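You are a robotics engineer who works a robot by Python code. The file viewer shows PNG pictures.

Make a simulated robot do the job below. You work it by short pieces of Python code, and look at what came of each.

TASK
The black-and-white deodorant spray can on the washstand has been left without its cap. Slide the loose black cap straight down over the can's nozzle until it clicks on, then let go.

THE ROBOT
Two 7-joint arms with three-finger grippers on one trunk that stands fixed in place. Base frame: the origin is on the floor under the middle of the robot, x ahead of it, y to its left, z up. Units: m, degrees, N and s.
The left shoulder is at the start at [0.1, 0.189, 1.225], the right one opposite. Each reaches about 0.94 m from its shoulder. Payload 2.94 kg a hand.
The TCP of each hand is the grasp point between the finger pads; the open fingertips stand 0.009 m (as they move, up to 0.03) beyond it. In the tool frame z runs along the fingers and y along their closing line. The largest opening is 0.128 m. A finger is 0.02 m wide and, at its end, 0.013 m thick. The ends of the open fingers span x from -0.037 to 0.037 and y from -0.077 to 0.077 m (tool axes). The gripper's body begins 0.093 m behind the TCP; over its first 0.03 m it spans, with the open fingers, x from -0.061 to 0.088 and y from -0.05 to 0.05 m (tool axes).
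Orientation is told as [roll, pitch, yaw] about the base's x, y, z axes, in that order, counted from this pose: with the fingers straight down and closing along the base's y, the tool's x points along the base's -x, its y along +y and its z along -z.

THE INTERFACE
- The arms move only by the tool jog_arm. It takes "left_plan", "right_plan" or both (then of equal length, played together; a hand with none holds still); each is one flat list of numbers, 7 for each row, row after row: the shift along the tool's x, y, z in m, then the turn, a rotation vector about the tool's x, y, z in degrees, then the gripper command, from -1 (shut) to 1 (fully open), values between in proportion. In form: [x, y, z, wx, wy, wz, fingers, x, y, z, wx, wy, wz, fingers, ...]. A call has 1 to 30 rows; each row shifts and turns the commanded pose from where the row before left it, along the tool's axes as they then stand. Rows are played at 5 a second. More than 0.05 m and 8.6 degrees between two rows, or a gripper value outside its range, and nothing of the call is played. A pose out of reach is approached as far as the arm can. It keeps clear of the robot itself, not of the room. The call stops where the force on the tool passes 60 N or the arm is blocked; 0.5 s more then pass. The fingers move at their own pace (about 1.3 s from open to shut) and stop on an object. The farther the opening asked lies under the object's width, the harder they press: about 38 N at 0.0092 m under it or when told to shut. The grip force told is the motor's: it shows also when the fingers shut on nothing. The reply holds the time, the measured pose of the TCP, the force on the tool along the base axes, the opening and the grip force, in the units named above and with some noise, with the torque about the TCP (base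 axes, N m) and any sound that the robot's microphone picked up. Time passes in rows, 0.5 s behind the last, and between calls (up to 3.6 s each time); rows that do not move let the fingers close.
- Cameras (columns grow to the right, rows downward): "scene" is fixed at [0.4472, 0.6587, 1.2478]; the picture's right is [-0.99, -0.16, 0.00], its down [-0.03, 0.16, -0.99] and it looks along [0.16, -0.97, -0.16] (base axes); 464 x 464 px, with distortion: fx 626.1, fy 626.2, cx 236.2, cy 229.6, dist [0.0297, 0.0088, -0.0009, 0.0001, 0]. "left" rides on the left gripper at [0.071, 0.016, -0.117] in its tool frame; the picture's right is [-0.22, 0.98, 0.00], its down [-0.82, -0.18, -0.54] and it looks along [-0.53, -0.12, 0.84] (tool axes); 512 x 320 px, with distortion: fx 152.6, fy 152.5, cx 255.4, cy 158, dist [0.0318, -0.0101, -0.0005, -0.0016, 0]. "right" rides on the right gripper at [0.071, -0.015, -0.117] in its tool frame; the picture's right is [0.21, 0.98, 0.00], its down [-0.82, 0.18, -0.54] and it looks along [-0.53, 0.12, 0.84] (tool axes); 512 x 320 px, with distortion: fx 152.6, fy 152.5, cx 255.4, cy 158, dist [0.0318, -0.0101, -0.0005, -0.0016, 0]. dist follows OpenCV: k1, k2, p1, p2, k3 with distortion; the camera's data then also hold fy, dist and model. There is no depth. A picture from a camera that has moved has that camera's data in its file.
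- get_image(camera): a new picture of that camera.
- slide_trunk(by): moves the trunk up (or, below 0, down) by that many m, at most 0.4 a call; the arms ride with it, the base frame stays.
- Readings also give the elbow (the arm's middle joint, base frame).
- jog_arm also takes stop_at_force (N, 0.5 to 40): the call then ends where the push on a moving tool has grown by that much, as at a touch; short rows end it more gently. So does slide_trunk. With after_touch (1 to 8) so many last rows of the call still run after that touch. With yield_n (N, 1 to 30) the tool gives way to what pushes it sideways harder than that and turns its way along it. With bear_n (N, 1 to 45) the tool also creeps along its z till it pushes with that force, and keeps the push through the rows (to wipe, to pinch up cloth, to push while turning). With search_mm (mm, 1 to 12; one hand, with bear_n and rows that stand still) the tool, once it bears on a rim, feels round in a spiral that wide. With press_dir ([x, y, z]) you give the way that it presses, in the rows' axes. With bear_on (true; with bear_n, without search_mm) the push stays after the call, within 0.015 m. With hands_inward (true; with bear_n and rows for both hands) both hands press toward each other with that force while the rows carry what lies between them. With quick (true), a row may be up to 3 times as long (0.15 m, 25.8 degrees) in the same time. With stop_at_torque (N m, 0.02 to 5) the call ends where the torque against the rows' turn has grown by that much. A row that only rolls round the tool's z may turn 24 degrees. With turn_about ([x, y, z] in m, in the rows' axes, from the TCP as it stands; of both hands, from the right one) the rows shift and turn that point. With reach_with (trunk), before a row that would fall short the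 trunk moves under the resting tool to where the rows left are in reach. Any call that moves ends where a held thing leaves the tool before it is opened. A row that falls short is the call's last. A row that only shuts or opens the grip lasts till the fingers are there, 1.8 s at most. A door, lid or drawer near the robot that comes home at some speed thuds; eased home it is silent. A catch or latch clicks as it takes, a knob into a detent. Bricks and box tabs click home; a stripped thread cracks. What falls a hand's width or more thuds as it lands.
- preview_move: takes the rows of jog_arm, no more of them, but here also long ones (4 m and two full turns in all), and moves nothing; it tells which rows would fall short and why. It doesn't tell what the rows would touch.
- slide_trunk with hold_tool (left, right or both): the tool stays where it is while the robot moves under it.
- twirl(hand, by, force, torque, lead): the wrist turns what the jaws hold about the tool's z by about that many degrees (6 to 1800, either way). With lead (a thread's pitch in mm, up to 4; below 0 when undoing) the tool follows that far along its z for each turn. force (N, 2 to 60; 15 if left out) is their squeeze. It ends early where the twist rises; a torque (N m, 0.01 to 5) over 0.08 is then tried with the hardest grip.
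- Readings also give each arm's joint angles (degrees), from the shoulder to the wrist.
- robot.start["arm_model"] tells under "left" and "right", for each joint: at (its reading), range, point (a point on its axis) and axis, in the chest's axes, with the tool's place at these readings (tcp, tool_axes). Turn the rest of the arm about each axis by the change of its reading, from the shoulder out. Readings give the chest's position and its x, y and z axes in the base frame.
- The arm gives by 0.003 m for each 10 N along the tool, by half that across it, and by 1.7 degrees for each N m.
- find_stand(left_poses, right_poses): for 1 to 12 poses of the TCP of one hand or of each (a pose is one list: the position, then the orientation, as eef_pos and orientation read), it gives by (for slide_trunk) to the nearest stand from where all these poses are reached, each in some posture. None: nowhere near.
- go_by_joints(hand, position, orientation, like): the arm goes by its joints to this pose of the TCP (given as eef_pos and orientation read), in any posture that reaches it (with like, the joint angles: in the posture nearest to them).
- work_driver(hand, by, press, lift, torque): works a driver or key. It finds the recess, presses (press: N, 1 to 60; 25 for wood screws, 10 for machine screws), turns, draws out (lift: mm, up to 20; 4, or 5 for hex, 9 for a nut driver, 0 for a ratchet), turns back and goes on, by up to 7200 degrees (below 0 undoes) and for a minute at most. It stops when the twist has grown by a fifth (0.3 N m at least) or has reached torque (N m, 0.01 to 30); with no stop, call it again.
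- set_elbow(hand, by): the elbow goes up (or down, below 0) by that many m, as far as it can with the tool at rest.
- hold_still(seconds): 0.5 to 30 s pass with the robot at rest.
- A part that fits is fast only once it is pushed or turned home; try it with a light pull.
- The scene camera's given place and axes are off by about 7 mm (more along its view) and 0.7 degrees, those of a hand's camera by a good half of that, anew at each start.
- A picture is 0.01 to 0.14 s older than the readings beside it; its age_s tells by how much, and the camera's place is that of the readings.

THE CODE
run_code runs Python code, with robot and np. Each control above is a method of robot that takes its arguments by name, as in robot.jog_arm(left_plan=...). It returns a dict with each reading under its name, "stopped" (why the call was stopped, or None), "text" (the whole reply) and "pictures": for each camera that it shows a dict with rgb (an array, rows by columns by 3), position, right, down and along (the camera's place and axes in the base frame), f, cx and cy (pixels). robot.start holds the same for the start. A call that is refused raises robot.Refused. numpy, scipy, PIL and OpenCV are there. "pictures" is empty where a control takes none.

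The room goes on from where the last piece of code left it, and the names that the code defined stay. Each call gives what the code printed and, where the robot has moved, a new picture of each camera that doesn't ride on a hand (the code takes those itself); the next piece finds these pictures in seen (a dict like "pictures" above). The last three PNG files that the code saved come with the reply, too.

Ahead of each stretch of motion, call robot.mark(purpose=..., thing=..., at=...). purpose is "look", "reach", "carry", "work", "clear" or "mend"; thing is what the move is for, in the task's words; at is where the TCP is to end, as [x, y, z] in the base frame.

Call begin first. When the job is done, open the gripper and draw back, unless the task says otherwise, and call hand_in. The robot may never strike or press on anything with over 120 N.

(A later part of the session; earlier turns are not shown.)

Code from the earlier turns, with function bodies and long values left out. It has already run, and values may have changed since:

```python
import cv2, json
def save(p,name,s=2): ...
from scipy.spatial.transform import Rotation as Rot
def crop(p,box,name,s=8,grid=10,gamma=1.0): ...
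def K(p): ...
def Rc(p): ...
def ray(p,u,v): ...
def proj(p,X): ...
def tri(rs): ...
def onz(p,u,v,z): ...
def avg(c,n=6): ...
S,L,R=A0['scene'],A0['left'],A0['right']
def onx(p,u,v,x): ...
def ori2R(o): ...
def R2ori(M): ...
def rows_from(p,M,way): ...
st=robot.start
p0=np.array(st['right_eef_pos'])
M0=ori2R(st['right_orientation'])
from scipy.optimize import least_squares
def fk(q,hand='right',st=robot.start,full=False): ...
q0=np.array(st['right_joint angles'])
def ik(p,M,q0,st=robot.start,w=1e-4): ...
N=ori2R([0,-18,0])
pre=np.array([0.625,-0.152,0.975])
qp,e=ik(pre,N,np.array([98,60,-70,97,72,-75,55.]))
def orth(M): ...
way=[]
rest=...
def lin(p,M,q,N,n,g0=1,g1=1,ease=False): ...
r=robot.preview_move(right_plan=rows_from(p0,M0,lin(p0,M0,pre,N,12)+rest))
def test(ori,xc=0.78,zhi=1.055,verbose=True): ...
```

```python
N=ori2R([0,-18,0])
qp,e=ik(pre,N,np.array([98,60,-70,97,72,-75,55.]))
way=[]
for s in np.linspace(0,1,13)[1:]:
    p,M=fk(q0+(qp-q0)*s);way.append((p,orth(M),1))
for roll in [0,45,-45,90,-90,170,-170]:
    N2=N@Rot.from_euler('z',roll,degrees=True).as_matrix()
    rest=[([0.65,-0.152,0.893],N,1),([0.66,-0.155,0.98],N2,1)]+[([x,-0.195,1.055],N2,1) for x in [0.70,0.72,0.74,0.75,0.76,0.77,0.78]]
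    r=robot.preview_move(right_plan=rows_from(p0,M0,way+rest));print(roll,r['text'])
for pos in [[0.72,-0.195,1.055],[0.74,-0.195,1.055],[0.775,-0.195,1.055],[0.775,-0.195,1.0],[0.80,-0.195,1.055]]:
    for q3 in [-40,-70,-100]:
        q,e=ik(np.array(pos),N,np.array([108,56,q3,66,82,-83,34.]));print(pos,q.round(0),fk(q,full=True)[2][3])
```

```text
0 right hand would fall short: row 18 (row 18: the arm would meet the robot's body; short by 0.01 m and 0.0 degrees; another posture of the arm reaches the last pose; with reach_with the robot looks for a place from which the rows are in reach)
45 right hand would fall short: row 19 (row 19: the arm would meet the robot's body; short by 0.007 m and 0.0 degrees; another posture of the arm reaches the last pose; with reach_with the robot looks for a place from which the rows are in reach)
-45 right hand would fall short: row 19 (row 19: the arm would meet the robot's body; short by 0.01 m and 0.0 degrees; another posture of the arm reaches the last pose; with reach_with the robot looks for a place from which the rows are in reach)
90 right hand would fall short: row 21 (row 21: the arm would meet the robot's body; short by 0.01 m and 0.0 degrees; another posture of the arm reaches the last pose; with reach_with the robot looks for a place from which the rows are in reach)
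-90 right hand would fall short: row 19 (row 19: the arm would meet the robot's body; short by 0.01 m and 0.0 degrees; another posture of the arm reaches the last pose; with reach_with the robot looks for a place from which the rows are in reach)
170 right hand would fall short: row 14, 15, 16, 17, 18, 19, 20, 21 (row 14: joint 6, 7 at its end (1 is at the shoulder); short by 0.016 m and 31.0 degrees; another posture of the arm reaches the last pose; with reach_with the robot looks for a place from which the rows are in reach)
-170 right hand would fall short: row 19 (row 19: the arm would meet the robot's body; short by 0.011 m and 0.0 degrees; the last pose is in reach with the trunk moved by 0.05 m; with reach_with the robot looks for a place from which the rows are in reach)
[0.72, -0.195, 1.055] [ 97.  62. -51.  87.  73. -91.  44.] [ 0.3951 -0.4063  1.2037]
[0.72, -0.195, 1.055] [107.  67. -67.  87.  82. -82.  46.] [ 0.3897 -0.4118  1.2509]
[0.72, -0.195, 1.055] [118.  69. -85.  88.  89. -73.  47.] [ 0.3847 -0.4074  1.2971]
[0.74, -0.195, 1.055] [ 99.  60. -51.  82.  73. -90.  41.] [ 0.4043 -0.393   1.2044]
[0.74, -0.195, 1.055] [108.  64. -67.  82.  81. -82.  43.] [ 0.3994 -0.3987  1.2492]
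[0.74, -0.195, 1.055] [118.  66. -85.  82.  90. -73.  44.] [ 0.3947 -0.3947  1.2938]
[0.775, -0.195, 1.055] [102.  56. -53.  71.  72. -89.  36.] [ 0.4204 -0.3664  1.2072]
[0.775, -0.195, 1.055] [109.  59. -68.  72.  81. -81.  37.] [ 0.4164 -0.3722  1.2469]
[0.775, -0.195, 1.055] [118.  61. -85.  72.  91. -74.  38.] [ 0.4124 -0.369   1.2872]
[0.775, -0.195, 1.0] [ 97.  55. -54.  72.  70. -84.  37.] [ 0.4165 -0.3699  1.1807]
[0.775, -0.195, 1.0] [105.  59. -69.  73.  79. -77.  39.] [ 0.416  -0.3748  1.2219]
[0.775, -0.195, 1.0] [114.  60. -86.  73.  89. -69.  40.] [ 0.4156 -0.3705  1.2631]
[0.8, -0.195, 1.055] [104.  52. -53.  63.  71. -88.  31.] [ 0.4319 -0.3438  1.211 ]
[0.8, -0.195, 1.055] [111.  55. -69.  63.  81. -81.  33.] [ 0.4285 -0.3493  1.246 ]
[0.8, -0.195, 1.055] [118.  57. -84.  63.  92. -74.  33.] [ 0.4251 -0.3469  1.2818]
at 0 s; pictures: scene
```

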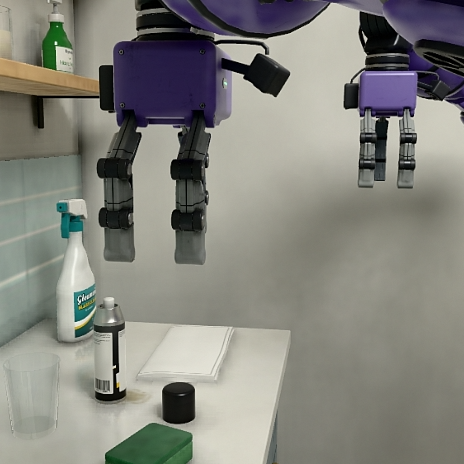

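```python
N=ori2R([0,-20,0])
pre=np.array([0.62,-0.152,0.975])
qp,e=ik(pre,N,np.array([98,60,-70,97,72,-75,55.]))
way=[]
n=16
for s in np.linspace(0,1,n+1)[1:]:
    t=0.5*s+0.5*s*s*(3-2*s)
    p,M=fk(q0+(qp-q0)*t);way.append((p,orth(M),1-0.7*s))
way[-1]=(pre,N,0.3)
rows=rows_from(p0,M0,way)
pv=robot.preview_move(right_plan=rows_from(p0,M0,way+[([0.65,-0.152,0.893],N,0.3)]))
print(pv['text'])
if 'every row' in pv['text']:
    robot.mark(purpose='reach',thing='black cap',at=[float(x) for x in pre])
    r=robot.jog_arm(right_plan=rows);print(r['text']);st1=r
    A1={c:avg(c) for c in ['scene','left','right']}
    save(A1['right'],'a.png',2);save(A1['left'],'b.png',2)
```

```text
right hand would fall short: row 17 (row 17: joint 1, 2 at its end (1 is at the shoulder); short by 0.077 m and 0.0 degrees; another posture of the arm reaches the last pose; with reach_with the robot looks for a place from which the rows are in reach)
at 0 s; pictures: scene
```

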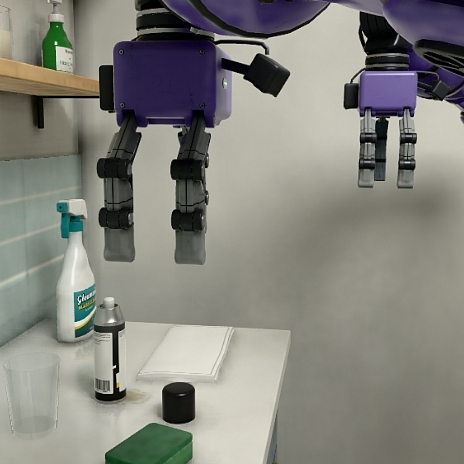

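```python
def bez(ctrl,M,N,n,g0,g1,ease=0.5):
    from math import comb
    ctrl=np.array(ctrl,float);k=len(ctrl)-1
    rv=Rot.from_matrix(N@M.T).as_rotvec();out=[]
    for s in np.linspace(0,1,n+1)[1:]:
        t=(1-ease)*s+ease*s*s*(3-2*s)
        p=sum(comb(k,i)*t**i*(1-t)**(k-i)*ctrl[i] for i in range(k+1))
        out.append((p,Rot.from_rotvec(rv*t).as_matrix()@M,g0+(g1-g0)*s))
    return out
N=ori2R([0,-20,0])
rest=[([0.65,-0.152,0.893],N,1),([0.655,-0.155,0.98],N,1),([0.70,-0.175,1.045],N,1),([0.74,-0.185,1.055],N,1),([0.76,-0.19,1.055],N,1),([0.775,-0.195,1.055],N,1),([0.775,-0.195,1.0],N,1)]
for c in [[0.40,-0.30,1.0],[0.45,-0.30,1.0],[0.5,-0.30,1.0],[0.40,-0.2,1.0],[0.45,-0.2,1.05],[0.55,-0.33,1.0],[0.42,-0.28,1.05],[0.6,-0.35,1.0],[0.45,-0.15,1.1],[0.6,-0.3,1.15]]:
    way=bez([p0,c,pre],M0,N,16,1,0.3)
    pv=robot.preview_move(right_plan=rows_from(p0,M0,way+rest));print(c,pv['text'][:180])
```

```text
[0.4, -0.3, 1.0] right hand would fall short: row 17, 18, 19, 20, 21, 22, 23 (row 17: joint 1, 2 at its end (1 is at the shoulder); short by 0.077 m and 0.0 degrees; another posture of the arm reac
[0.45, -0.3, 1.0] right hand would fall short: row 17, 18, 19, 20, 21, 22, 23 (row 17: joint 1, 2 at its end (1 is at the shoulder); short by 0.077 m and 0.0 degrees; another posture of the arm reac
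[0.5, -0.3, 1.0] right hand would fall short: row 17, 18, 19, 20, 21, 22, 23 (row 17: joint 1, 2 at its end (1 is at the shoulder); short by 0.077 m and 0.0 degrees; another posture of the arm reac
[0.4, -0.2, 1.0] right hand would fall short: row 17, 18, 19, 20, 21, 22, 23 (row 17: joint 1, 2 at its end (1 is at the shoulder); short by 0.077 m and 0.0 degrees; another posture of the arm reac
[0.45, -0.2, 1.05] right hand would fall short: row 17, 18, 19, 20, 21, 22, 23 (row 17: joint 1, 2 at its end (1 is at the shoulder); short by 0.077 m and 0.0 degrees; another posture of the arm reac
[0.55, -0.33, 1.0] right hand would fall short: row 17, 18, 19, 20, 21, 22, 23 (row 17: joint 1, 2 at its end (1 is at the shoulder); short by 0.077 m and 0.0 degrees; another posture of the arm reac
[0.42, -0.28, 1.05] right hand would fall short: row 17, 18, 19, 20, 21, 22, 23 (row 17: joint 1, 2 at its end (1 is at the shoulder); short by 0.077 m and 0.0 degrees; another posture of the arm reac
[0.6, -0.35, 1.0] right hand would fall short: row 17, 18, 19, 20, 21, 22, 23 (row 17: joint 1, 2 at its end (1 is at the shoulder); short by 0.077 m and 0.0 degrees; another posture of the arm reac
[0.45, -0.15, 1.1] right hand would fall short: row 17, 18, 19, 20, 21, 22, 23 (row 17: joint 1, 2 at its end (1 is at the shoulder); short by 0.077 m and 0.0 degrees; another posture of the arm reac
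[0.6, -0.3, 1.15] right hand would fall short: row 17, 18, 19, 20, 21, 22, 23 (row 17: joint 1, 2 at its end (1 is at the shoulder); short by 0.077 m and 0.0 degrees; another posture of the arm reac
at 0 s; pictures: scene
```

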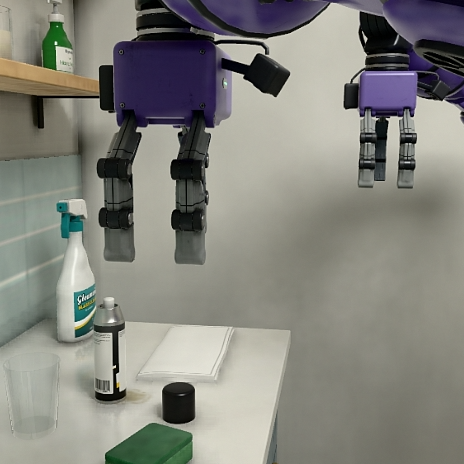

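```python
done=False
g=np.array([0.65,-0.152,0.893])
for d in [0.09,0.12,0.16]:
    pre=g-N[:,2]*d
    for like in [[105,68,-80,105,80,-72,62],[98,60,-70,97,72,-75,55.],[118,68,-105,105,90,-60,64],[85,65,-45,105,65,-90,58]]:
        qp,e=ik(pre,N,np.array(like,float))
        try:
            robot.mark(purpose='reach',thing='black cap',at=[float(x) for x in pre])
            r=robot.go_by_joints(hand='right',position=[float(x) for x in pre],orientation=[0.,-20.,0.],like=[float(x) for x in qp])
            done=True;print('ok',d,qp);print(r['text']);break
        except robot.Refused as ex: print(d,qp.round(0),ex)
    if done: break
if done:
    st1=r
    A1={c:avg(c) for c in ['scene','left','right']}
    save(A1['right'],'a.png',2);save(A1['left'],'b.png',2)
```

```text
0.09 [106.  72. -79. 113.  74. -73.  69.] it found no way there; nothing moved
0.09 [ 98.  71. -68. 113.  71. -79.  67.] it found no way there; nothing moved
0.09 [ 124.   72. -103.  113.   79.  -61.   72.] it found no way there; nothing moved
ok 0.09 [ 82.8148  63.7808 -46.5928 112.1711  64.3049 -91.1049  61.8673]
clock: 2.7
left_eef_pos: [0.5756, 0.1476, 1.1693]
left_orientation: [0.0, 0.0, 0.0]
left_ft_force: [-0.2, -0.4, -0.2]
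left_torque: [0.02, 0.02, 0.01]
left_opening: 0.1283
left_grasp_force: 0.1
left_joint angles: [122.1, 69.9, -68.7, 97.1, -73.4, 102.6, -122.5]
left_elbow: [0.3749, 0.4077, 1.3229]
right_eef_pos: [0.6189, -0.151, 0.9769]
right_orientation: [0.0, -19.7, 0.0]
right_ft_force: [0.3, -0.6, -0.5]
right_torque: [0.0, -0.02, -0.01]
right_opening: 0.1279
right_grasp_force: 0.0
right_joint angles: [81.8, 63.0, -45.0, 111.9, 63.8, -92.2, 61.1]
right_elbow: [0.3601, -0.4323, 1.1356]
trunk travel left (down, up): [-0.423, 0.125]
chest position: [0.0518, -0.001, 1.2142]
chest axes: [[0.8907, 0.0002, -0.4547], [-0.0001, 1.0, 0.0001], [0.4547, -0.0001, 0.8907]]
at 3 s; pictures: scene, a.png, b.png
```

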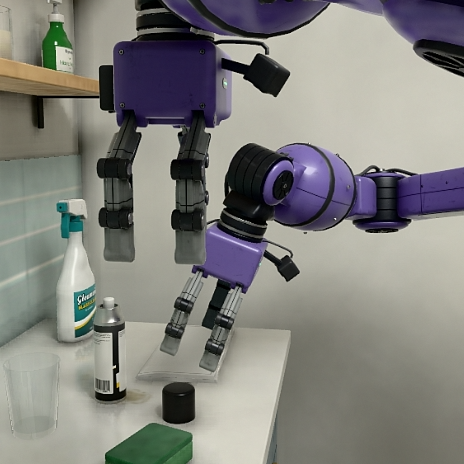

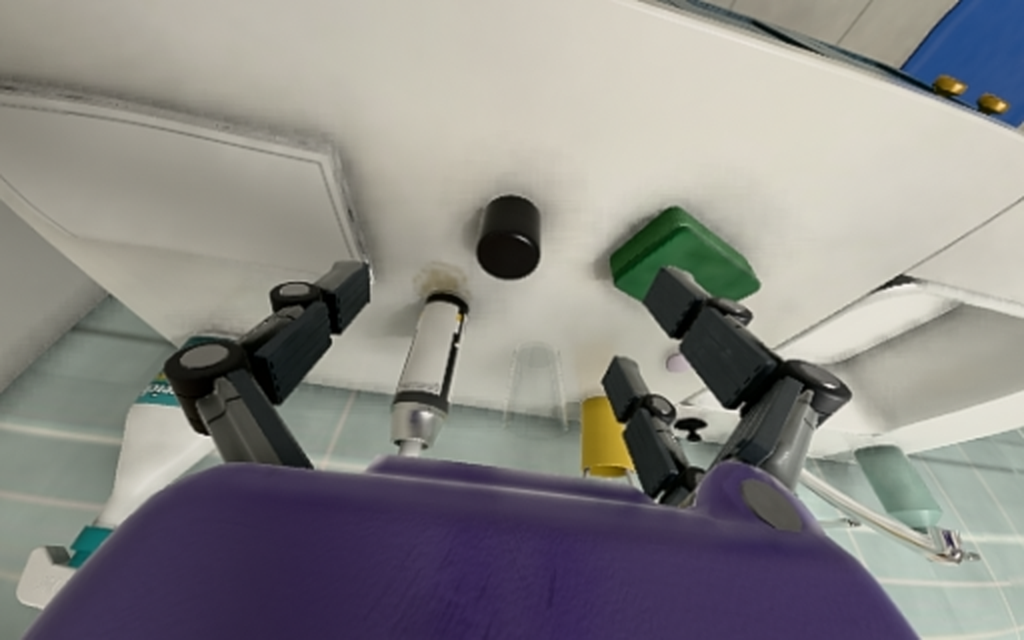

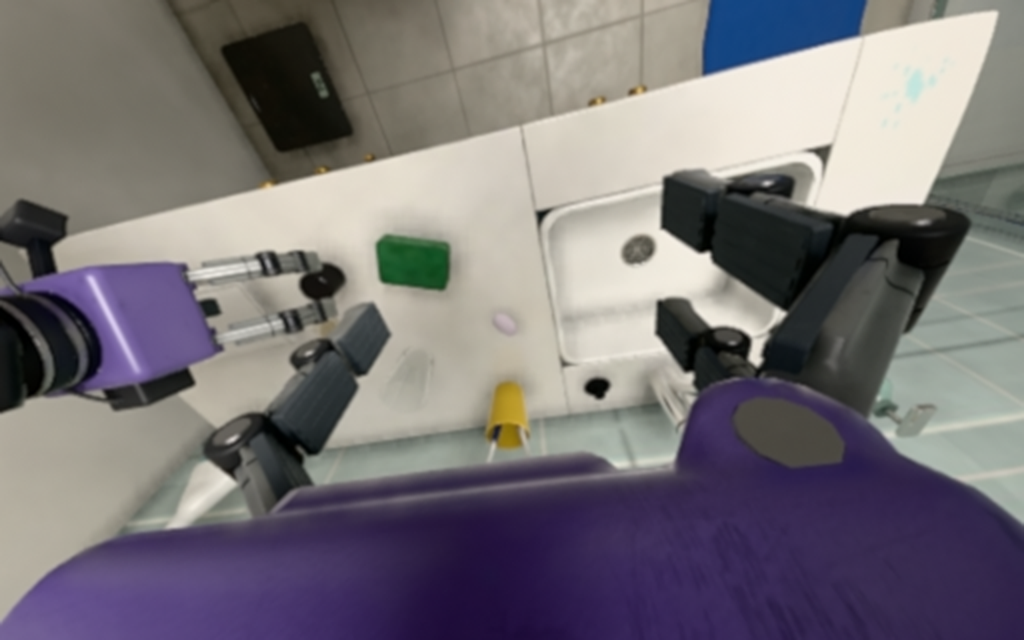

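```python
crop(A1['right'],(180,85,300,240),'a.png',7)
crop(A1['scene'],(150,290,250,430),'b.png',7)
crop(A1['right'],(130,115,380,225),'c.png',5)
p1=np.array(st1['right_eef_pos']);M1=ori2R(st1['right_orientation'])
def test(ori,xc=0.78,zhi=1.055):
    N=ori2R(ori)
    off=-N[:,2]*0.016
    g=np.array([0.655,-0.152,0.877])+off
    o=off*[1,1,0]
    rest=[(g,N,1),([0.66,-0.155,0.98],N,1),([0.70,-0.175,zhi-0.01],N,1),(np.array([0.74,-0.185,zhi])+o,N,1),(np.array([xc,-0.195,zhi])+o,N,1),(np.array([xc,-0.195,zhi-0.025])+o,N,1),(np.array([xc,-0.195,zhi-0.055])+o,N,1)]
    r=robot.preview_move(right_plan=rows_from(p1,M1,rest))
    print(ori,xc,zhi,r['text'][:190])
for ori in [[0,-15,0],[0,-18,0],[0,-20,0],[0,-22,0],[0,-25,0]]:
    for xc,zhi in [(0.78,1.045),(0.79,1.055),(0.80,1.055)]:
        test(ori,xc,zhi)
```

```text
[0, -15, 0] 0.78 1.045 right hand would fall short: row 5 (row 5: the arm would meet the robot's body; short by 0.011 m and 0.0 degrees; another posture of the arm reaches the last pose; with reach_with the robot 
[0, -15, 0] 0.79 1.055 right hand would fall short: row 5 (row 5: the arm would meet the robot's body; short by 0.032 m and 0.0 degrees; another posture of the arm reaches the last pose; with reach_with the robot 
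[0, -15, 0] 0.8 1.055 right hand would fall short: row 5 (row 5: the arm would meet the robot's body; short by 0.052 m and 0.0 degrees; another posture of the arm reaches the last pose; with reach_with the robot 
[0, -18, 0] 0.78 1.045 every row is in reach
[0, -18, 0] 0.79 1.055 right hand would fall short: row 5 (row 5: the arm would meet the robot's body; short by 0.015 m and 0.0 degrees; another posture of the arm reaches the last pose; with reach_with the robot 
[0, -18, 0] 0.8 1.055 right hand would fall short: row 5 (row 5: the arm would meet the robot's body; short by 0.031 m and 0.0 degrees; another posture of the arm reaches the last pose; with reach_with the robot 
[0, -20, 0] 0.78 1.045 every row is in reach
[0, -20, 0] 0.79 1.055 every row is in reach
[0, -20, 0] 0.8 1.055 right hand would fall short: row 5 (row 5: the arm would meet the robot's body; short by 0.011 m and 0.0 degrees; another posture of the arm reaches the last pose; with reach_with the robot 
[0, -22, 0] 0.78 1.045 every row is in reach
[0, -22, 0] 0.79 1.055 every row is in reach
[0, -22, 0] 0.8 1.055 every row is in reach
[0, -25, 0] 0.78 1.045 every row is in reach
[0, -25, 0] 0.79 1.055 every row is in reach
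[0, -25, 0] 0.8 1.055 every row is in reach
at 3 s; pictures: scene, a.png, b.png, c.png
```

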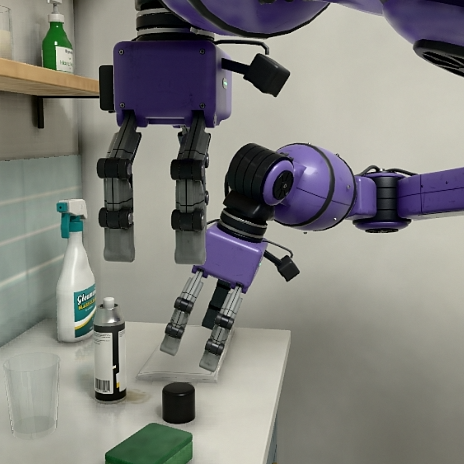

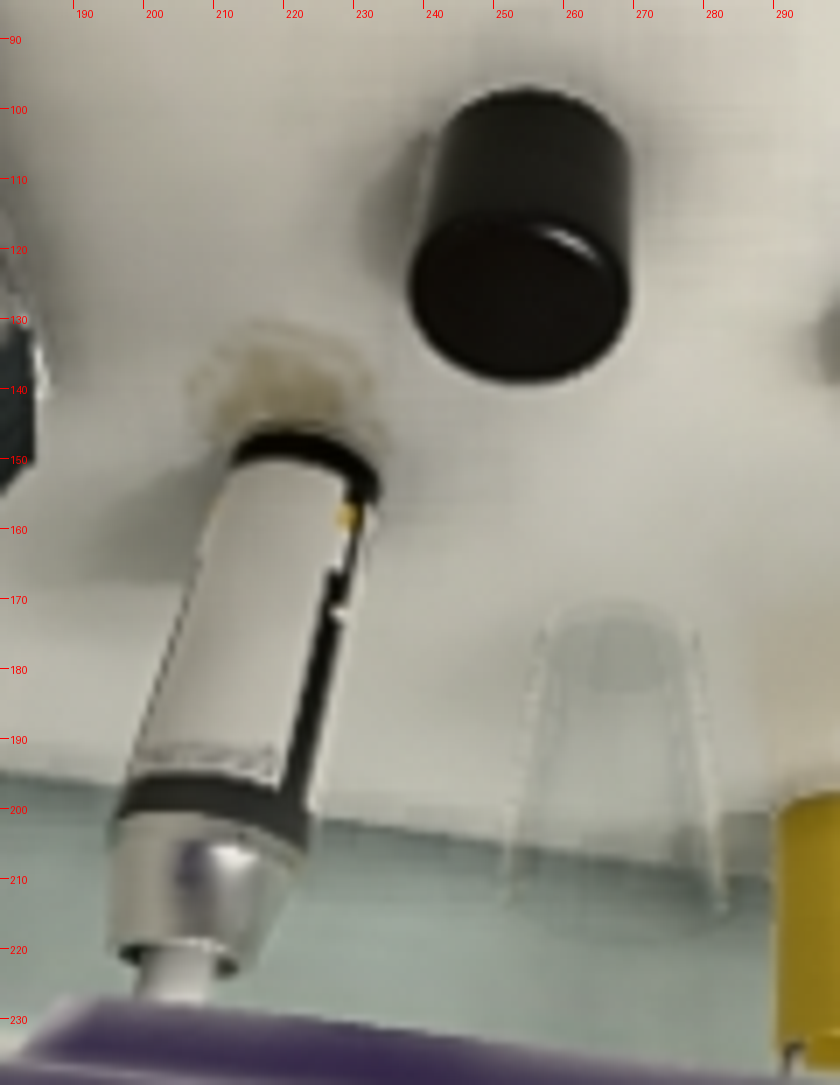

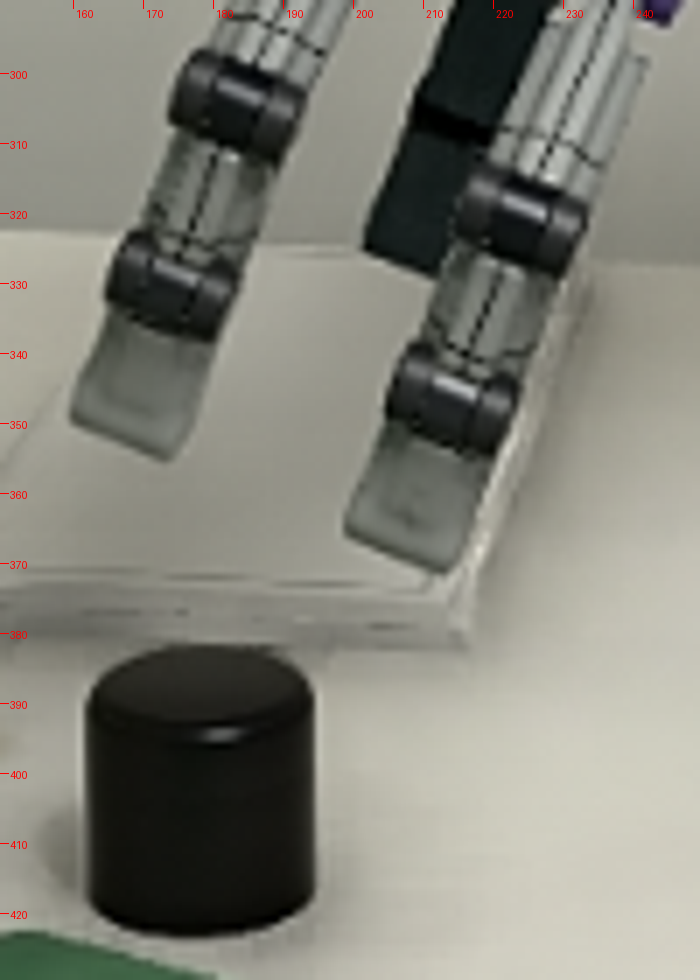

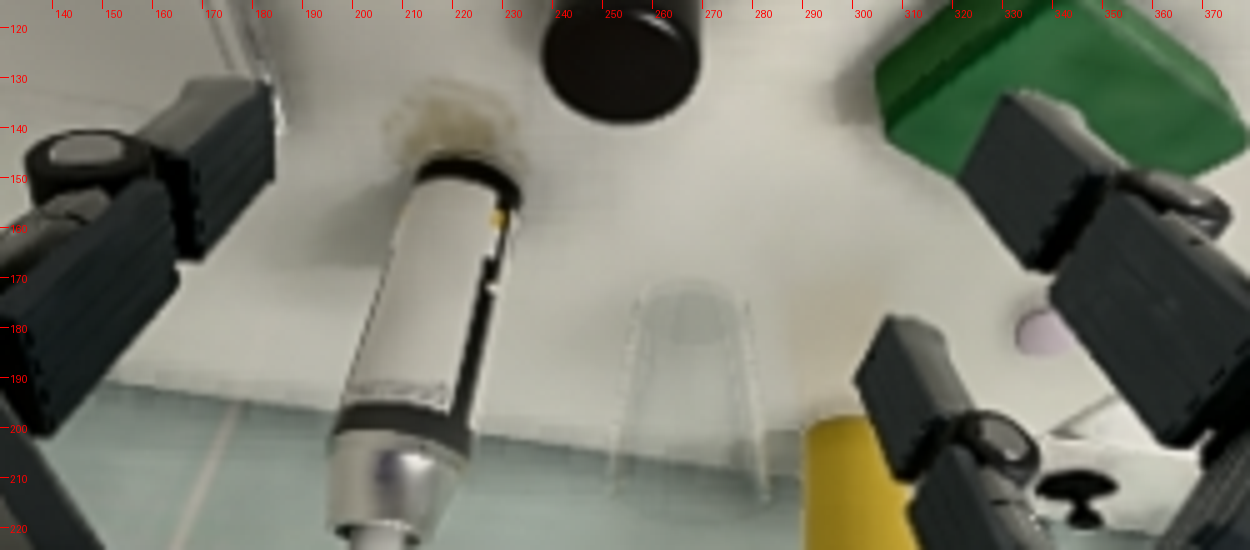

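```python
def toolpose(r,h='right'): return np.array(r[h+'_eef_pos']),ori2R(r[h+'_orientation'])
def tw(r,X,h='right'):
    p,M=toolpose(r,h);return p+np.array(X)@M.T
fc=np.array([[0.01,-0.064,0.009],[-0.01,-0.064,0.009],[0.037,0.064,0.009],[0.017,0.064,0.009],[-0.017,0.064,0.009],[-0.037,0.064,0.009]])
print(proj(A1['right'],tw(st1,fc)))
fo=np.array([[-0.037,0.077,0.009],[-0.017,0.077,0.009],[0.017,0.077,0.009],[0.037,0.077,0.009],[-0.01,-0.064,0.009]])
print(proj(S,tw(st1,fo)));print(proj(S,tw(st,fo)));print(proj(S,tw(st,fo,'left')))
crop(S,(345,150,430,200),'a.png',10)
crop(S,(95,225,215,275),'b.png',8)
crop(A1['left'],(110,110,190,180),'c.png',10)
```

```text
[[186.8004 125.0992]
 [187.3087 145.2021]
 [338.3657 126.6247]
 [327.4307 146.5042]
 [312.3093 174.1629]
 [304.9488 187.7128]]
[[165.1885 342.4064]
 [179.8057 348.3526]
 [204.8109 358.5356]
 [219.6155 364.5711]
 [207.8802 317.3231]]
[[365.6599 177.1801]
 [380.2815 177.3617]
 [405.4163 177.6681]
 [420.3705 177.8468]
 [379.1761 170.6881]]
[[109.311  247.8215]
 [135.4123 248.6388]
 [180.5401 250.0529]
 [207.5559 250.8999]
 [189.2331 221.0307]]
at 3 s; pictures: a.png, b.png, c.png
```

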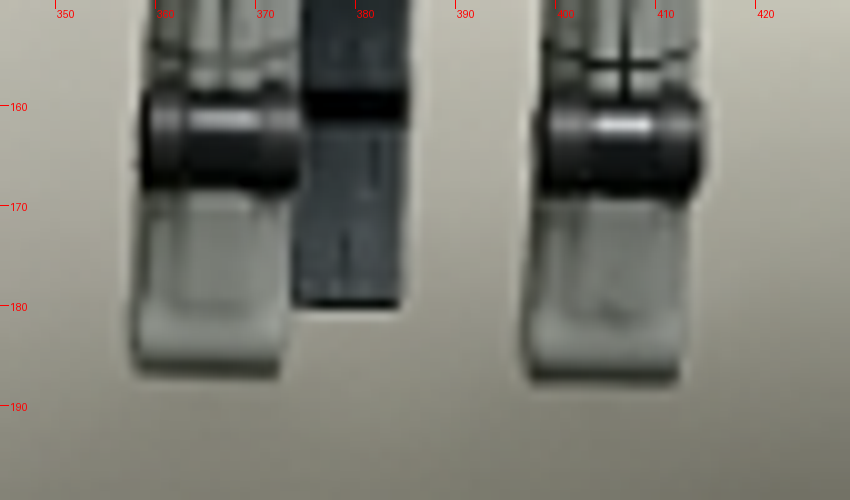

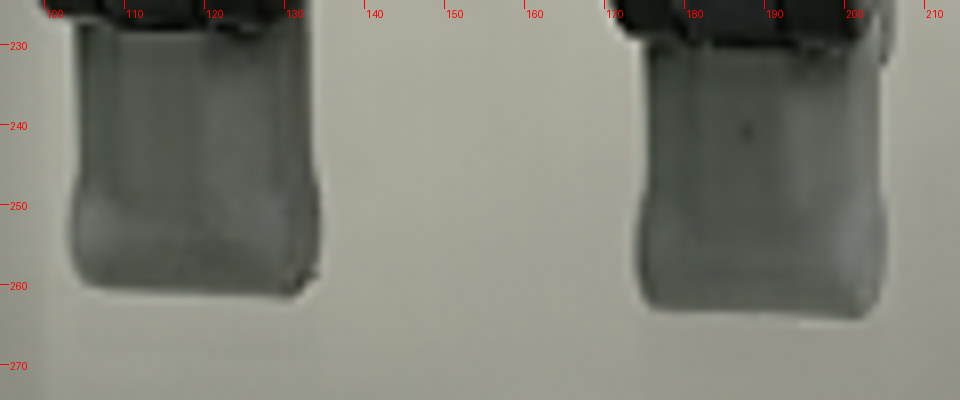

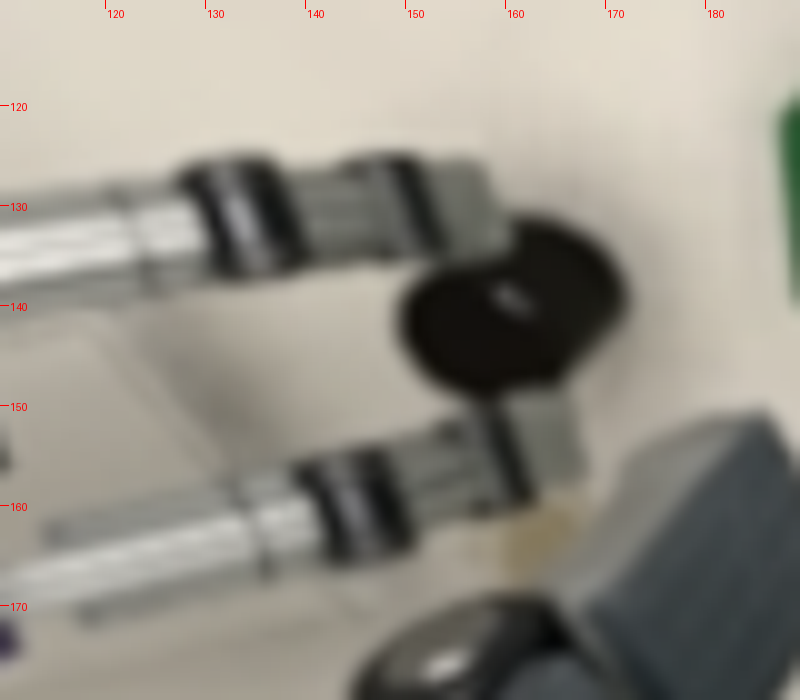

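```python
from scipy import ndimage as ndi
def corr(p,c):
    q=dict(p);Rm=orth(Rc(p))
    R2=Rot.from_rotvec(c[:3]).as_matrix()@Rm
    q['right'],q['down'],q['along']=R2
    q['position']=np.array(p['position'])+Rm.T@c[3:6]
    return q
def rays(p,uv):
    x=cv2.undistortPoints(np.array(uv,float).reshape(-1,1,2),K(p),np.array(p['dist'],float))[:,0]
    d=np.c_[x,np.ones(len(x))]@Rc(p);return d/np.linalg.norm(d,axis=1)[:,None]
def contour(p,c,rmin,rmax,n=40):
    g=p['rgb'].mean(2);out=[]
    for a in np.linspace(0,2*np.pi,n,endpoint=False):
        rr=np.arange(rmin,rmax,0.1);u=c[0]+rr*np.cos(a);v=c[1]+rr*np.sin(a)
        s=ndi.map_coordinates(g,[v,u],order=3);d=ndi.gaussian_filter1d(s,4,order=1)
        i=np.argmax(d);out.append([u[i],v[i]])
    return np.array(out)
def sil(p,uv,base,r,h,ax=np.array([0,0,1.]),e=0.003):
    d=rays(p,uv);o=np.array(p['position']);t0=d@(base+ax*h/2-o)
    t=t0[:,None]+np.linspace(-0.04,0.04,321)[None]
    X=o+d[:,None]*t[...,None]-base
    z=X@ax;rho=np.linalg.norm(X-z[...,None]*ax,axis=-1)
    ee=np.where(z>h/2,e,0.0005)
    a=rho-r+ee;b=np.abs(z-h/2)-h/2+ee
    sd=np.hypot(np.maximum(a,0),np.maximum(b,0))+np.minimum(np.maximum(a,b),0)-ee
    return sd.min(1)/t0*p['f']
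R1=A1['right']
cS=contour(S,(178,402),11,23);cS=cS[~((cS[:,0]<170)&(cS[:,1]>423))]
cR=contour(R,(282,182.3),4.3,11);cL=contour(L,(160.7,140.5),5,15);cR1=contour(R1,(254.5,119),12.5,25)
fo2=np.array([[-0.027,0.072,0.009],[0.027,0.072,0.009],[0,-0.064,0.009]])
obs=[('S',S,tw(st1,fo2[:2]),[[166.5,352.8],[206,369]]),('S',S,tw(st1,[[-0.01,-0.064,0.009]]),[[201,325]]),
 ('S',S,tw(st,fo2),[[365.2,187.1],[404.8,187.8],[379,180.3]]),
 ('S',S,tw(st,fo2[:2],'left'),[[119,260.9],[189.7,263.6]]),
 ('R',R1,tw(st1,fc),[[184,131],[184.3,150.3],[330.3,133],[321,150],[307,177.5],[300.3,190]]),
 ('L',L,tw(st1,fo2[:2]),[[159.3,130],[166.8,152.5]])]
free={'corner':([0.526,-0.573,0.846],[('S',S,290.5,330),('R',R,163.5,124),('L',L,9.5,125.5)]),
 'stain':([0.74,-0.2,0.846],[('S',S,135,396),('R',R,262.5,192),('L',L,162,162.5),('R',R1,219.5,141)])}
def res(x,verbose=False):
    C={'S':x[0:6],'R':x[6:12],'L':x[12:18]};cap=x[18:23];can=x[23:29]
    out=[C['S']/([0.008]*3+[0.005,0.005,0.009]),C['R']/([0.005]*3+[0.003,0.003,0.005]),C['L']/([0.005]*3+[0.003,0.003,0.005])]
    for k,p,X,uv in obs: out.append(((proj(corr(p,C[k]),X)-uv)/0.8).ravel())
    for k,p,uv in [('S',S,cS),('R',R,cR),('L',L,cL),('R',R1,cR1)]:
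        out.append(sil(corr(p,C[k]),uv,cap[:3],cap[3],cap[4])/0.8)
    for k,p,z,uv,s in [('S',S,cap[2],(110,396.5),0.7),('R',R,cap[2],(262.5,198),0.8),('R',R1,cap[2],(223,151.5),0.8),
        ('S',S,can[2],(109,320.7),0.5),('R',R1,can[2],(209.6,205.3),0.7),('S',S,can[3],(108.4,305.2),0.5),('R',R1,can[3],(205.2,221.8),0.5),('S',S,can[4],(108.3,298.3),0.5),('R',R,can[4],(264.5,232.7),0.7)]:
        out.append(((proj(corr(p,C[k]),[can[0],can[1],z])-uv)/s).ravel())
    for i,(n,(X0,os_)) in enumerate(free.items()):
        for k,p,u,v in os_: out.append((proj(corr(p,C[k]),x[29+3*i:32+3*i])-[u,v]).ravel()/1.5)
    if verbose:
        for o in out: print(o.round(1) if len(o)<14 else ('rms',np.sqrt(np.mean(o**2))))
    return np.concatenate(out)
x0=np.r_[np.zeros(18),0.655,-0.152,0.85,0.023,0.04,0.78,-0.195,0.97,0.99,1.0,0,np.concatenate([v[0] for v in free.values()])]
sol=least_squares(res,x0,loss='soft_l1',x_scale=0.01,diff_step=None);X=sol.x;res(X,True)
print(X[:18].reshape(3,6));print('cap',X[18:23],'can',X[23:28],X[29:])
sd=np.sqrt(np.diag(np.linalg.pinv(sol.jac.T@sol.jac)));print(sd[18:28])
```

```text
[-0.4 -1.3  0.9 -0.1 -1.9 -0.4]
[ 0.4 -0.5 -0.7  1.3 -1.5 -0.9]
[ 0.6 -0.4  0.3  0.6  1.6 -0.6]
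[ 0.1 -0.2 -0.2 -0.1]
[-0.   0.2]
[ 0.9 -0.1  0.4  0.1 -0.5 -0.3]
[ 0.  -0.2 -0.2  0. ]
[ 0.2  0.1  0.7 -0.2  0.4 -1.1 -0.4  1.1 -0.3 -0.3 -0.4  0.3]
[  9.2  28.5 -10.1 -28.2]
('rms', np.float64(0.3234608553648949))
('rms', np.float64(0.18935717317155998))
('rms', np.float64(0.22227419096996406))
('rms', np.float64(0.6735305698288594))
[0.6 0.7]
[-0.1 -0.4]
[ 0.6 -0.3]
[-0.4  0.8]
[-0.6  1.2]
[ 0.  -0.1]
[-0.2 -0.1]
[-0.1 -0. ]
[-0.2 -0.2]
[ 0.1 -0. ]
[-0.3  0.6]
[ 0.2 -0.5]
[-0.3 -0.6]
[-0.  -0.1]
[ 0.4 -0.1]
[ 0.1 -0.7]
[[-0.003  -0.0104  0.0075 -0.0004 -0.0096 -0.0039]
 [ 0.0021 -0.0026 -0.0036  0.0039 -0.0044 -0.0046]
 [ 0.003  -0.0022  0.0013  0.0017  0.0048 -0.0032]]
cap [ 0.6501 -0.1496  0.8584  0.0224  0.0427] can [ 0.7662 -0.1949  0.9768  1.0011  1.0115] [ 0.5193 -0.5652  0.858   0.7311 -0.2033  0.8603]
[0.0007 0.0005 0.0009 0.0002 0.0006 0.0011 0.0008 0.0012 0.0008 0.001 ]
at 3 s; pictures: none, as the robot has not moved
```

```python
obs[-1]=('L',L,tw(st1,fo2[:2]),[[166.8,152.5],[159.3,130]])
sol=least_squares(res,X,loss='soft_l1',x_scale=0.01);X=sol.x
print(proj(corr(L,X[12:18]),tw(st1,fo2[:2])))
print(X[:18].reshape(3,6));print('cap',X[18:23],'can',X[23:28],X[29:])
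CS,CR,CL=X[0:6].copy(),X[6:12].copy(),X[12:18].copy();cap=X[18:23].copy();can=X[23:28].copy()
def test(ori,xc=0.78,zhi=1.055):
    N=ori2R(ori)
    off=-N[:,2]*0.016
    g=np.array([cap[0],cap[1],0.886])+off
    o=off*[1,1,0]
    rest=[(g,N,1),([0.655,-0.155,0.98],N,1),([0.69,-0.17,zhi-0.01],N,1),(np.array([0.73,-0.185,zhi])+o,N,1),(np.array([xc,-0.195,zhi])+o,N,1),(np.array([xc,-0.195,zhi-0.025])+o,N,1),(np.array([xc,-0.195,zhi-0.055])+o,N,1)]
    r=robot.preview_move(right_plan=rows_from(p1,M1,rest))
    print(ori,xc,zhi,r['text'][:120])
for ori in [[0,-14,0],[0,-16,0],[0,-17,0],[0,-18,0],[0,-20,0]]:
    for xc,zhi in [(0.766,1.065),(0.775,1.065),(0.785,1.065)]:
        test(ori,xc,zhi)
```

```text
[[166.7877 152.7322]
 [158.8425 129.8716]]
[[-0.003  -0.0105  0.0075 -0.0004 -0.0096 -0.0037]
 [ 0.0022 -0.0026 -0.0035  0.0039 -0.0045 -0.0046]
 [ 0.003  -0.002   0.0008  0.0009  0.0049 -0.0023]]
cap [ 0.65   -0.1496  0.8585  0.0223  0.0428] can [ 0.7661 -0.1949  0.9769  1.0012  1.0116] [ 0.5194 -0.5652  0.8579  0.731  -0.2033  0.8604]
[0, -14, 0] 0.766 1.065 right hand would fall short: row 5 (row 5: the arm would meet the robot's body; short by 0.036 m and 0.0 degrees; anothe
[0, -14, 0] 0.775 1.065 right hand would fall short: row 5 (row 5: the arm would meet the robot's body; short by 0.045 m and 0.0 degrees; anothe
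[0, -14, 0] 0.785 1.065 right hand would fall short: row 5 (row 5: the arm would meet the robot's body; short by 0.048 m and 0.0 degrees; anothe
[0, -16, 0] 0.766 1.065 right hand would fall short: row 5 (row 5: the arm would meet the robot's body; short by 0.026 m and 0.0 degrees; anothe
[0, -16, 0] 0.775 1.065 right hand would fall short: row 5 (row 5: the arm would meet the robot's body; short by 0.036 m and 0.0 degrees; anothe
[0, -16, 0] 0.785 1.065 right hand would fall short: row 5 (row 5: the arm would meet the robot's body; short by 0.045 m and 0.0 degrees; anothe
[0, -17, 0] 0.766 1.065 right hand would fall short: row 5 (row 5: the arm would meet the robot's body; short by 0.013 m and 0.0 degrees; anothe
[0, -17, 0] 0.775 1.065 right hand would fall short: row 5 (row 5: the arm would meet the robot's body; short by 0.036 m and 0.0 degrees; anothe
[0, -17, 0] 0.785 1.065 right hand would fall short: row 5 (row 5: the arm would meet the robot's body; short by 0.046 m and 0.0 degrees; anothe
[0, -18, 0] 0.766 1.065 every row is in reach
[0, -18, 0] 0.775 1.065 right hand would fall short: row 5 (row 5: the arm would meet the robot's body; short by 0.008 m and 0.0 degrees; anothe
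[0, -18, 0] 0.785 1.065 right hand would fall short: row 5 (row 5: the arm would meet the robot's body; short by 0.019 m and 0.0 degrees; anothe
[0, -20, 0] 0.766 1.065 every row is in reach
[0, -20, 0] 0.775 1.065 every row is in reach
[0, -20, 0] 0.785 1.065 right hand would fall short: row 5 (row 5: the arm would meet the robot's body; short by 0.01 m and 0.0 degrees; another
at 3 s; pictures: scene
```

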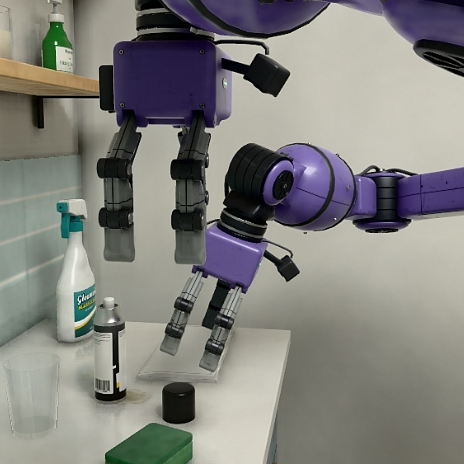

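```python
def show(r):
    print({k:r[k] for k in r if k.startswith('right_') or k in('stopped','clock')})
    for l in r['text'].split('\n'):
        if not l.startswith(('left_','right_','clock','chest axes','trunk')): print(l)
N=ori2R([0,-19.7,0])
gp=np.array([0.642,-0.152,0.908])
way=lin(p1,M1,gp,N,8,ease=True)
way=[(p,M,g) for (p,M,_),g in zip(way,[0.7,0.4,0.15,0,0,0,0,0])]
robot.mark(purpose='reach',thing='black cap',at=[float(x) for x in gp])
r=robot.jog_arm(right_plan=rows_from(p1,M1,way));show(r);st2=r
A2={c:avg(c) for c in ['scene','left','right']}
crop(A2['right'],(150,80,360,240),'a.png',5)
crop(A2['scene'],(130,330,240,440),'b.png',8)
for Lx in [0.02,0.025,0.03]:
    print(Lx,proj(corr(S,CS),tw(st2,[[-0.027,0.04,Lx],[0.027,0.04,Lx]])).ravel())
```

```text
{'stopped': None, 'clock': 4.6, 'right_eef_pos': [0.6423, -0.154, 0.9089], 'right_orientation': [-0.1, -20.0, -0.1], 'right_ft_force': [-0.9, -0.5, 0.7], 'right_torque': [0.02, 0.01, -0.01], 'right_opening': 0.0641, 'right_grasp_force': 0.1, 'right_joint angles': [77.4, 59.4, -48.1, 105.5, 57.1, -85.5, 58.1], 'right_elbow': [0.3589, -0.4223, 1.1051]}
right joints allow a turn about the tool's z of: [150.0, -130.0]
chest position: [0.0519, -0.0009, 1.2142]
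0.02 [154.0588 398.035  190.8461 413.8167]
0.025 [152.8669 401.2422 189.6071 417.0247]
0.03 [151.6774 404.4427 188.3708 420.226 ]
at 5 s; pictures: scene, a.png, b.png
```

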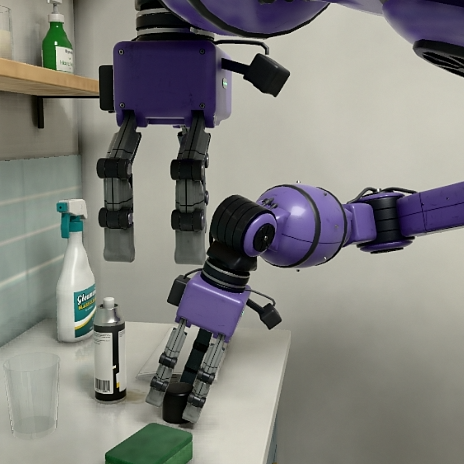

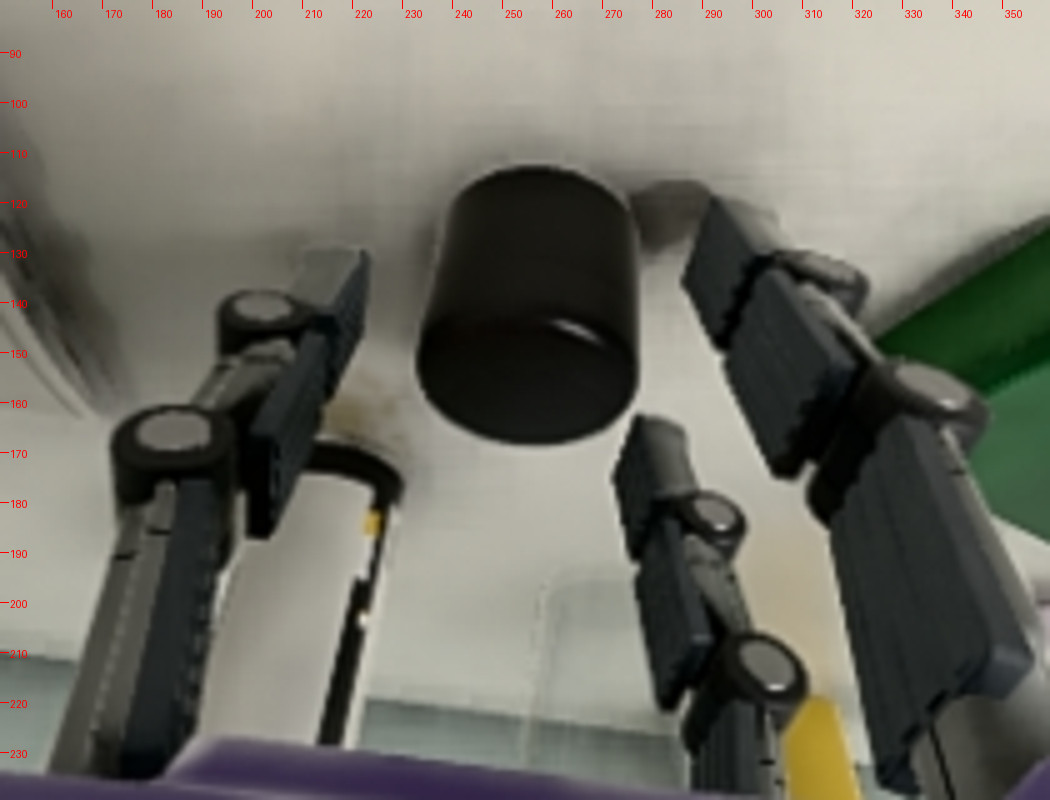

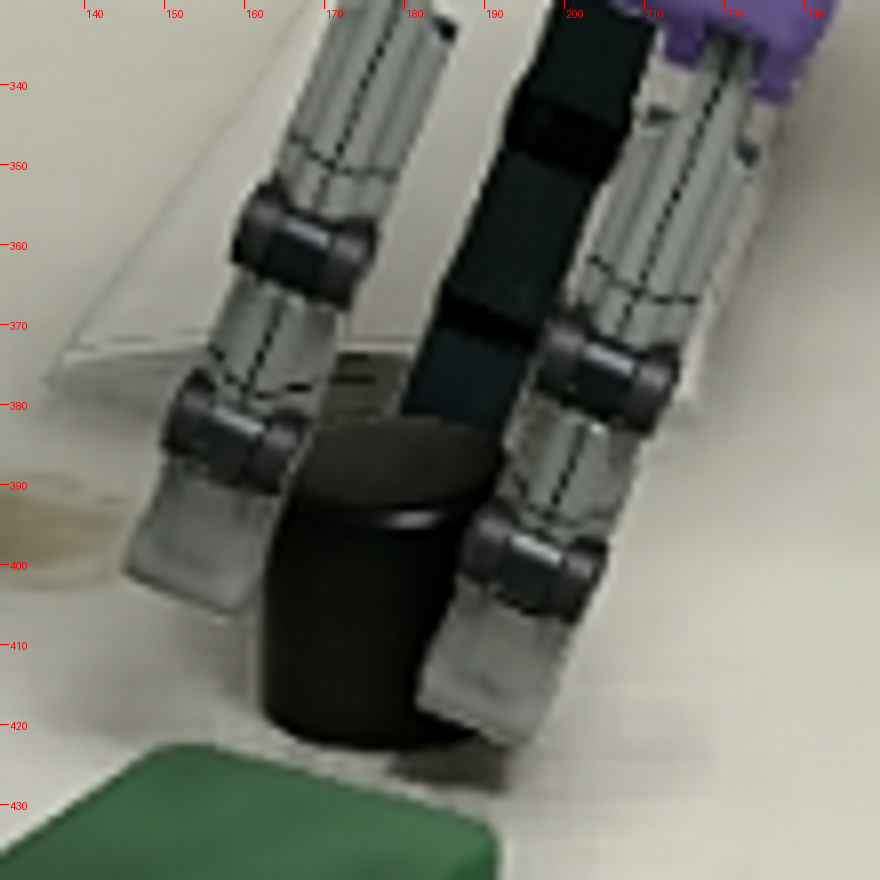

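```python
R2=A2['right'];cR2=contour(R2,(256.5,141),17,33)
s=least_squares(lambda x:sil(corr(R2,CR),cR2,x,cap[3],cap[4]),cap[:3],loss='soft_l1',f_scale=0.4,x_scale=0.01)
print(s.x,s.fun.round(1))
for Lx in [0.028,0.03]:
    f2=fc.copy();f2[:,1]*=0.5;f2[:,2]=Lx
    print(proj(corr(R2,CR),tw(st2,f2)).ravel().round(1))
r=robot.get_image(camera='right');show(r)
```

```text
[ 0.6486 -0.149   0.8576] [ 0.3  0.2  0.1  0.1  0.  -0.2 -0.2 -0.  -0.1 -0.  -0.1  0.1  0.   0.   0.1  0.1  0.1  0.3  0.2  0.6  0.2 -0.2 -0.2 -0.5 -0.6 -0.1  0.4  0.1 -0.1 -0.2 -0.1
 -0.  -0.1 -0.2  0.   5.4 -0.7 -0.5  0.2  0.3]
[222.1 131.1 220.3 147.9 290.4 119.  283.9 137.2 274.8 163.2 270.2 176.1]
[222.4 130.4 220.6 147.  290.  118.3 283.6 136.4 274.6 162.2 270.1 175.1]
{'stopped': None}
taken
at 5 s; pictures: none, as the robot has not moved
```

```python
robot.mark(purpose='reach',thing='black cap',at=[0.642,-0.153,0.909])
rows=[]
for i,g in enumerate([-0.15,-0.27,-0.34,-0.41,-0.48,-0.56,-0.62]):
    rows+=[0.0003 if i<2 else 0,0.0005 if i<2 else 0,0,0,0,0,g]
r=robot.jog_arm(right_plan=rows);show(r);st3=r
A3={c:avg(c) for c in ['scene','left','right']}
crop(A3['right'],(150,80,360,240),'a.png',5,gamma=0.7)
crop(A3['scene'],(130,330,240,440),'b.png',8,gamma=0.7)
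```

```text
{'stopped': None, 'clock': 6.8, 'right_eef_pos': [0.6412, -0.1518, 0.9093], 'right_orientation': [-0.3, -20.2, 0.2], 'right_ft_force': [0.9, 0.1, 2.5], 'right_mean force': [0.39, -0.29, 1.79], 'right_torque': [-0.04, -0.02, 0.04], 'right_opening': 0.0427, 'right_grasp_force': 37.2, 'right_joint angles': [77.5, 59.2, -48.2, 105.9, 56.8, -85.8, 58.5], 'right_elbow': [0.3592, -0.4196, 1.1056]}
right joints allow a turn about the tool's z of: [150.0, -130.0]
chest position: [0.0517, -0.0009, 1.2142]
at 7 s; pictures: scene, a.png, b.png
```

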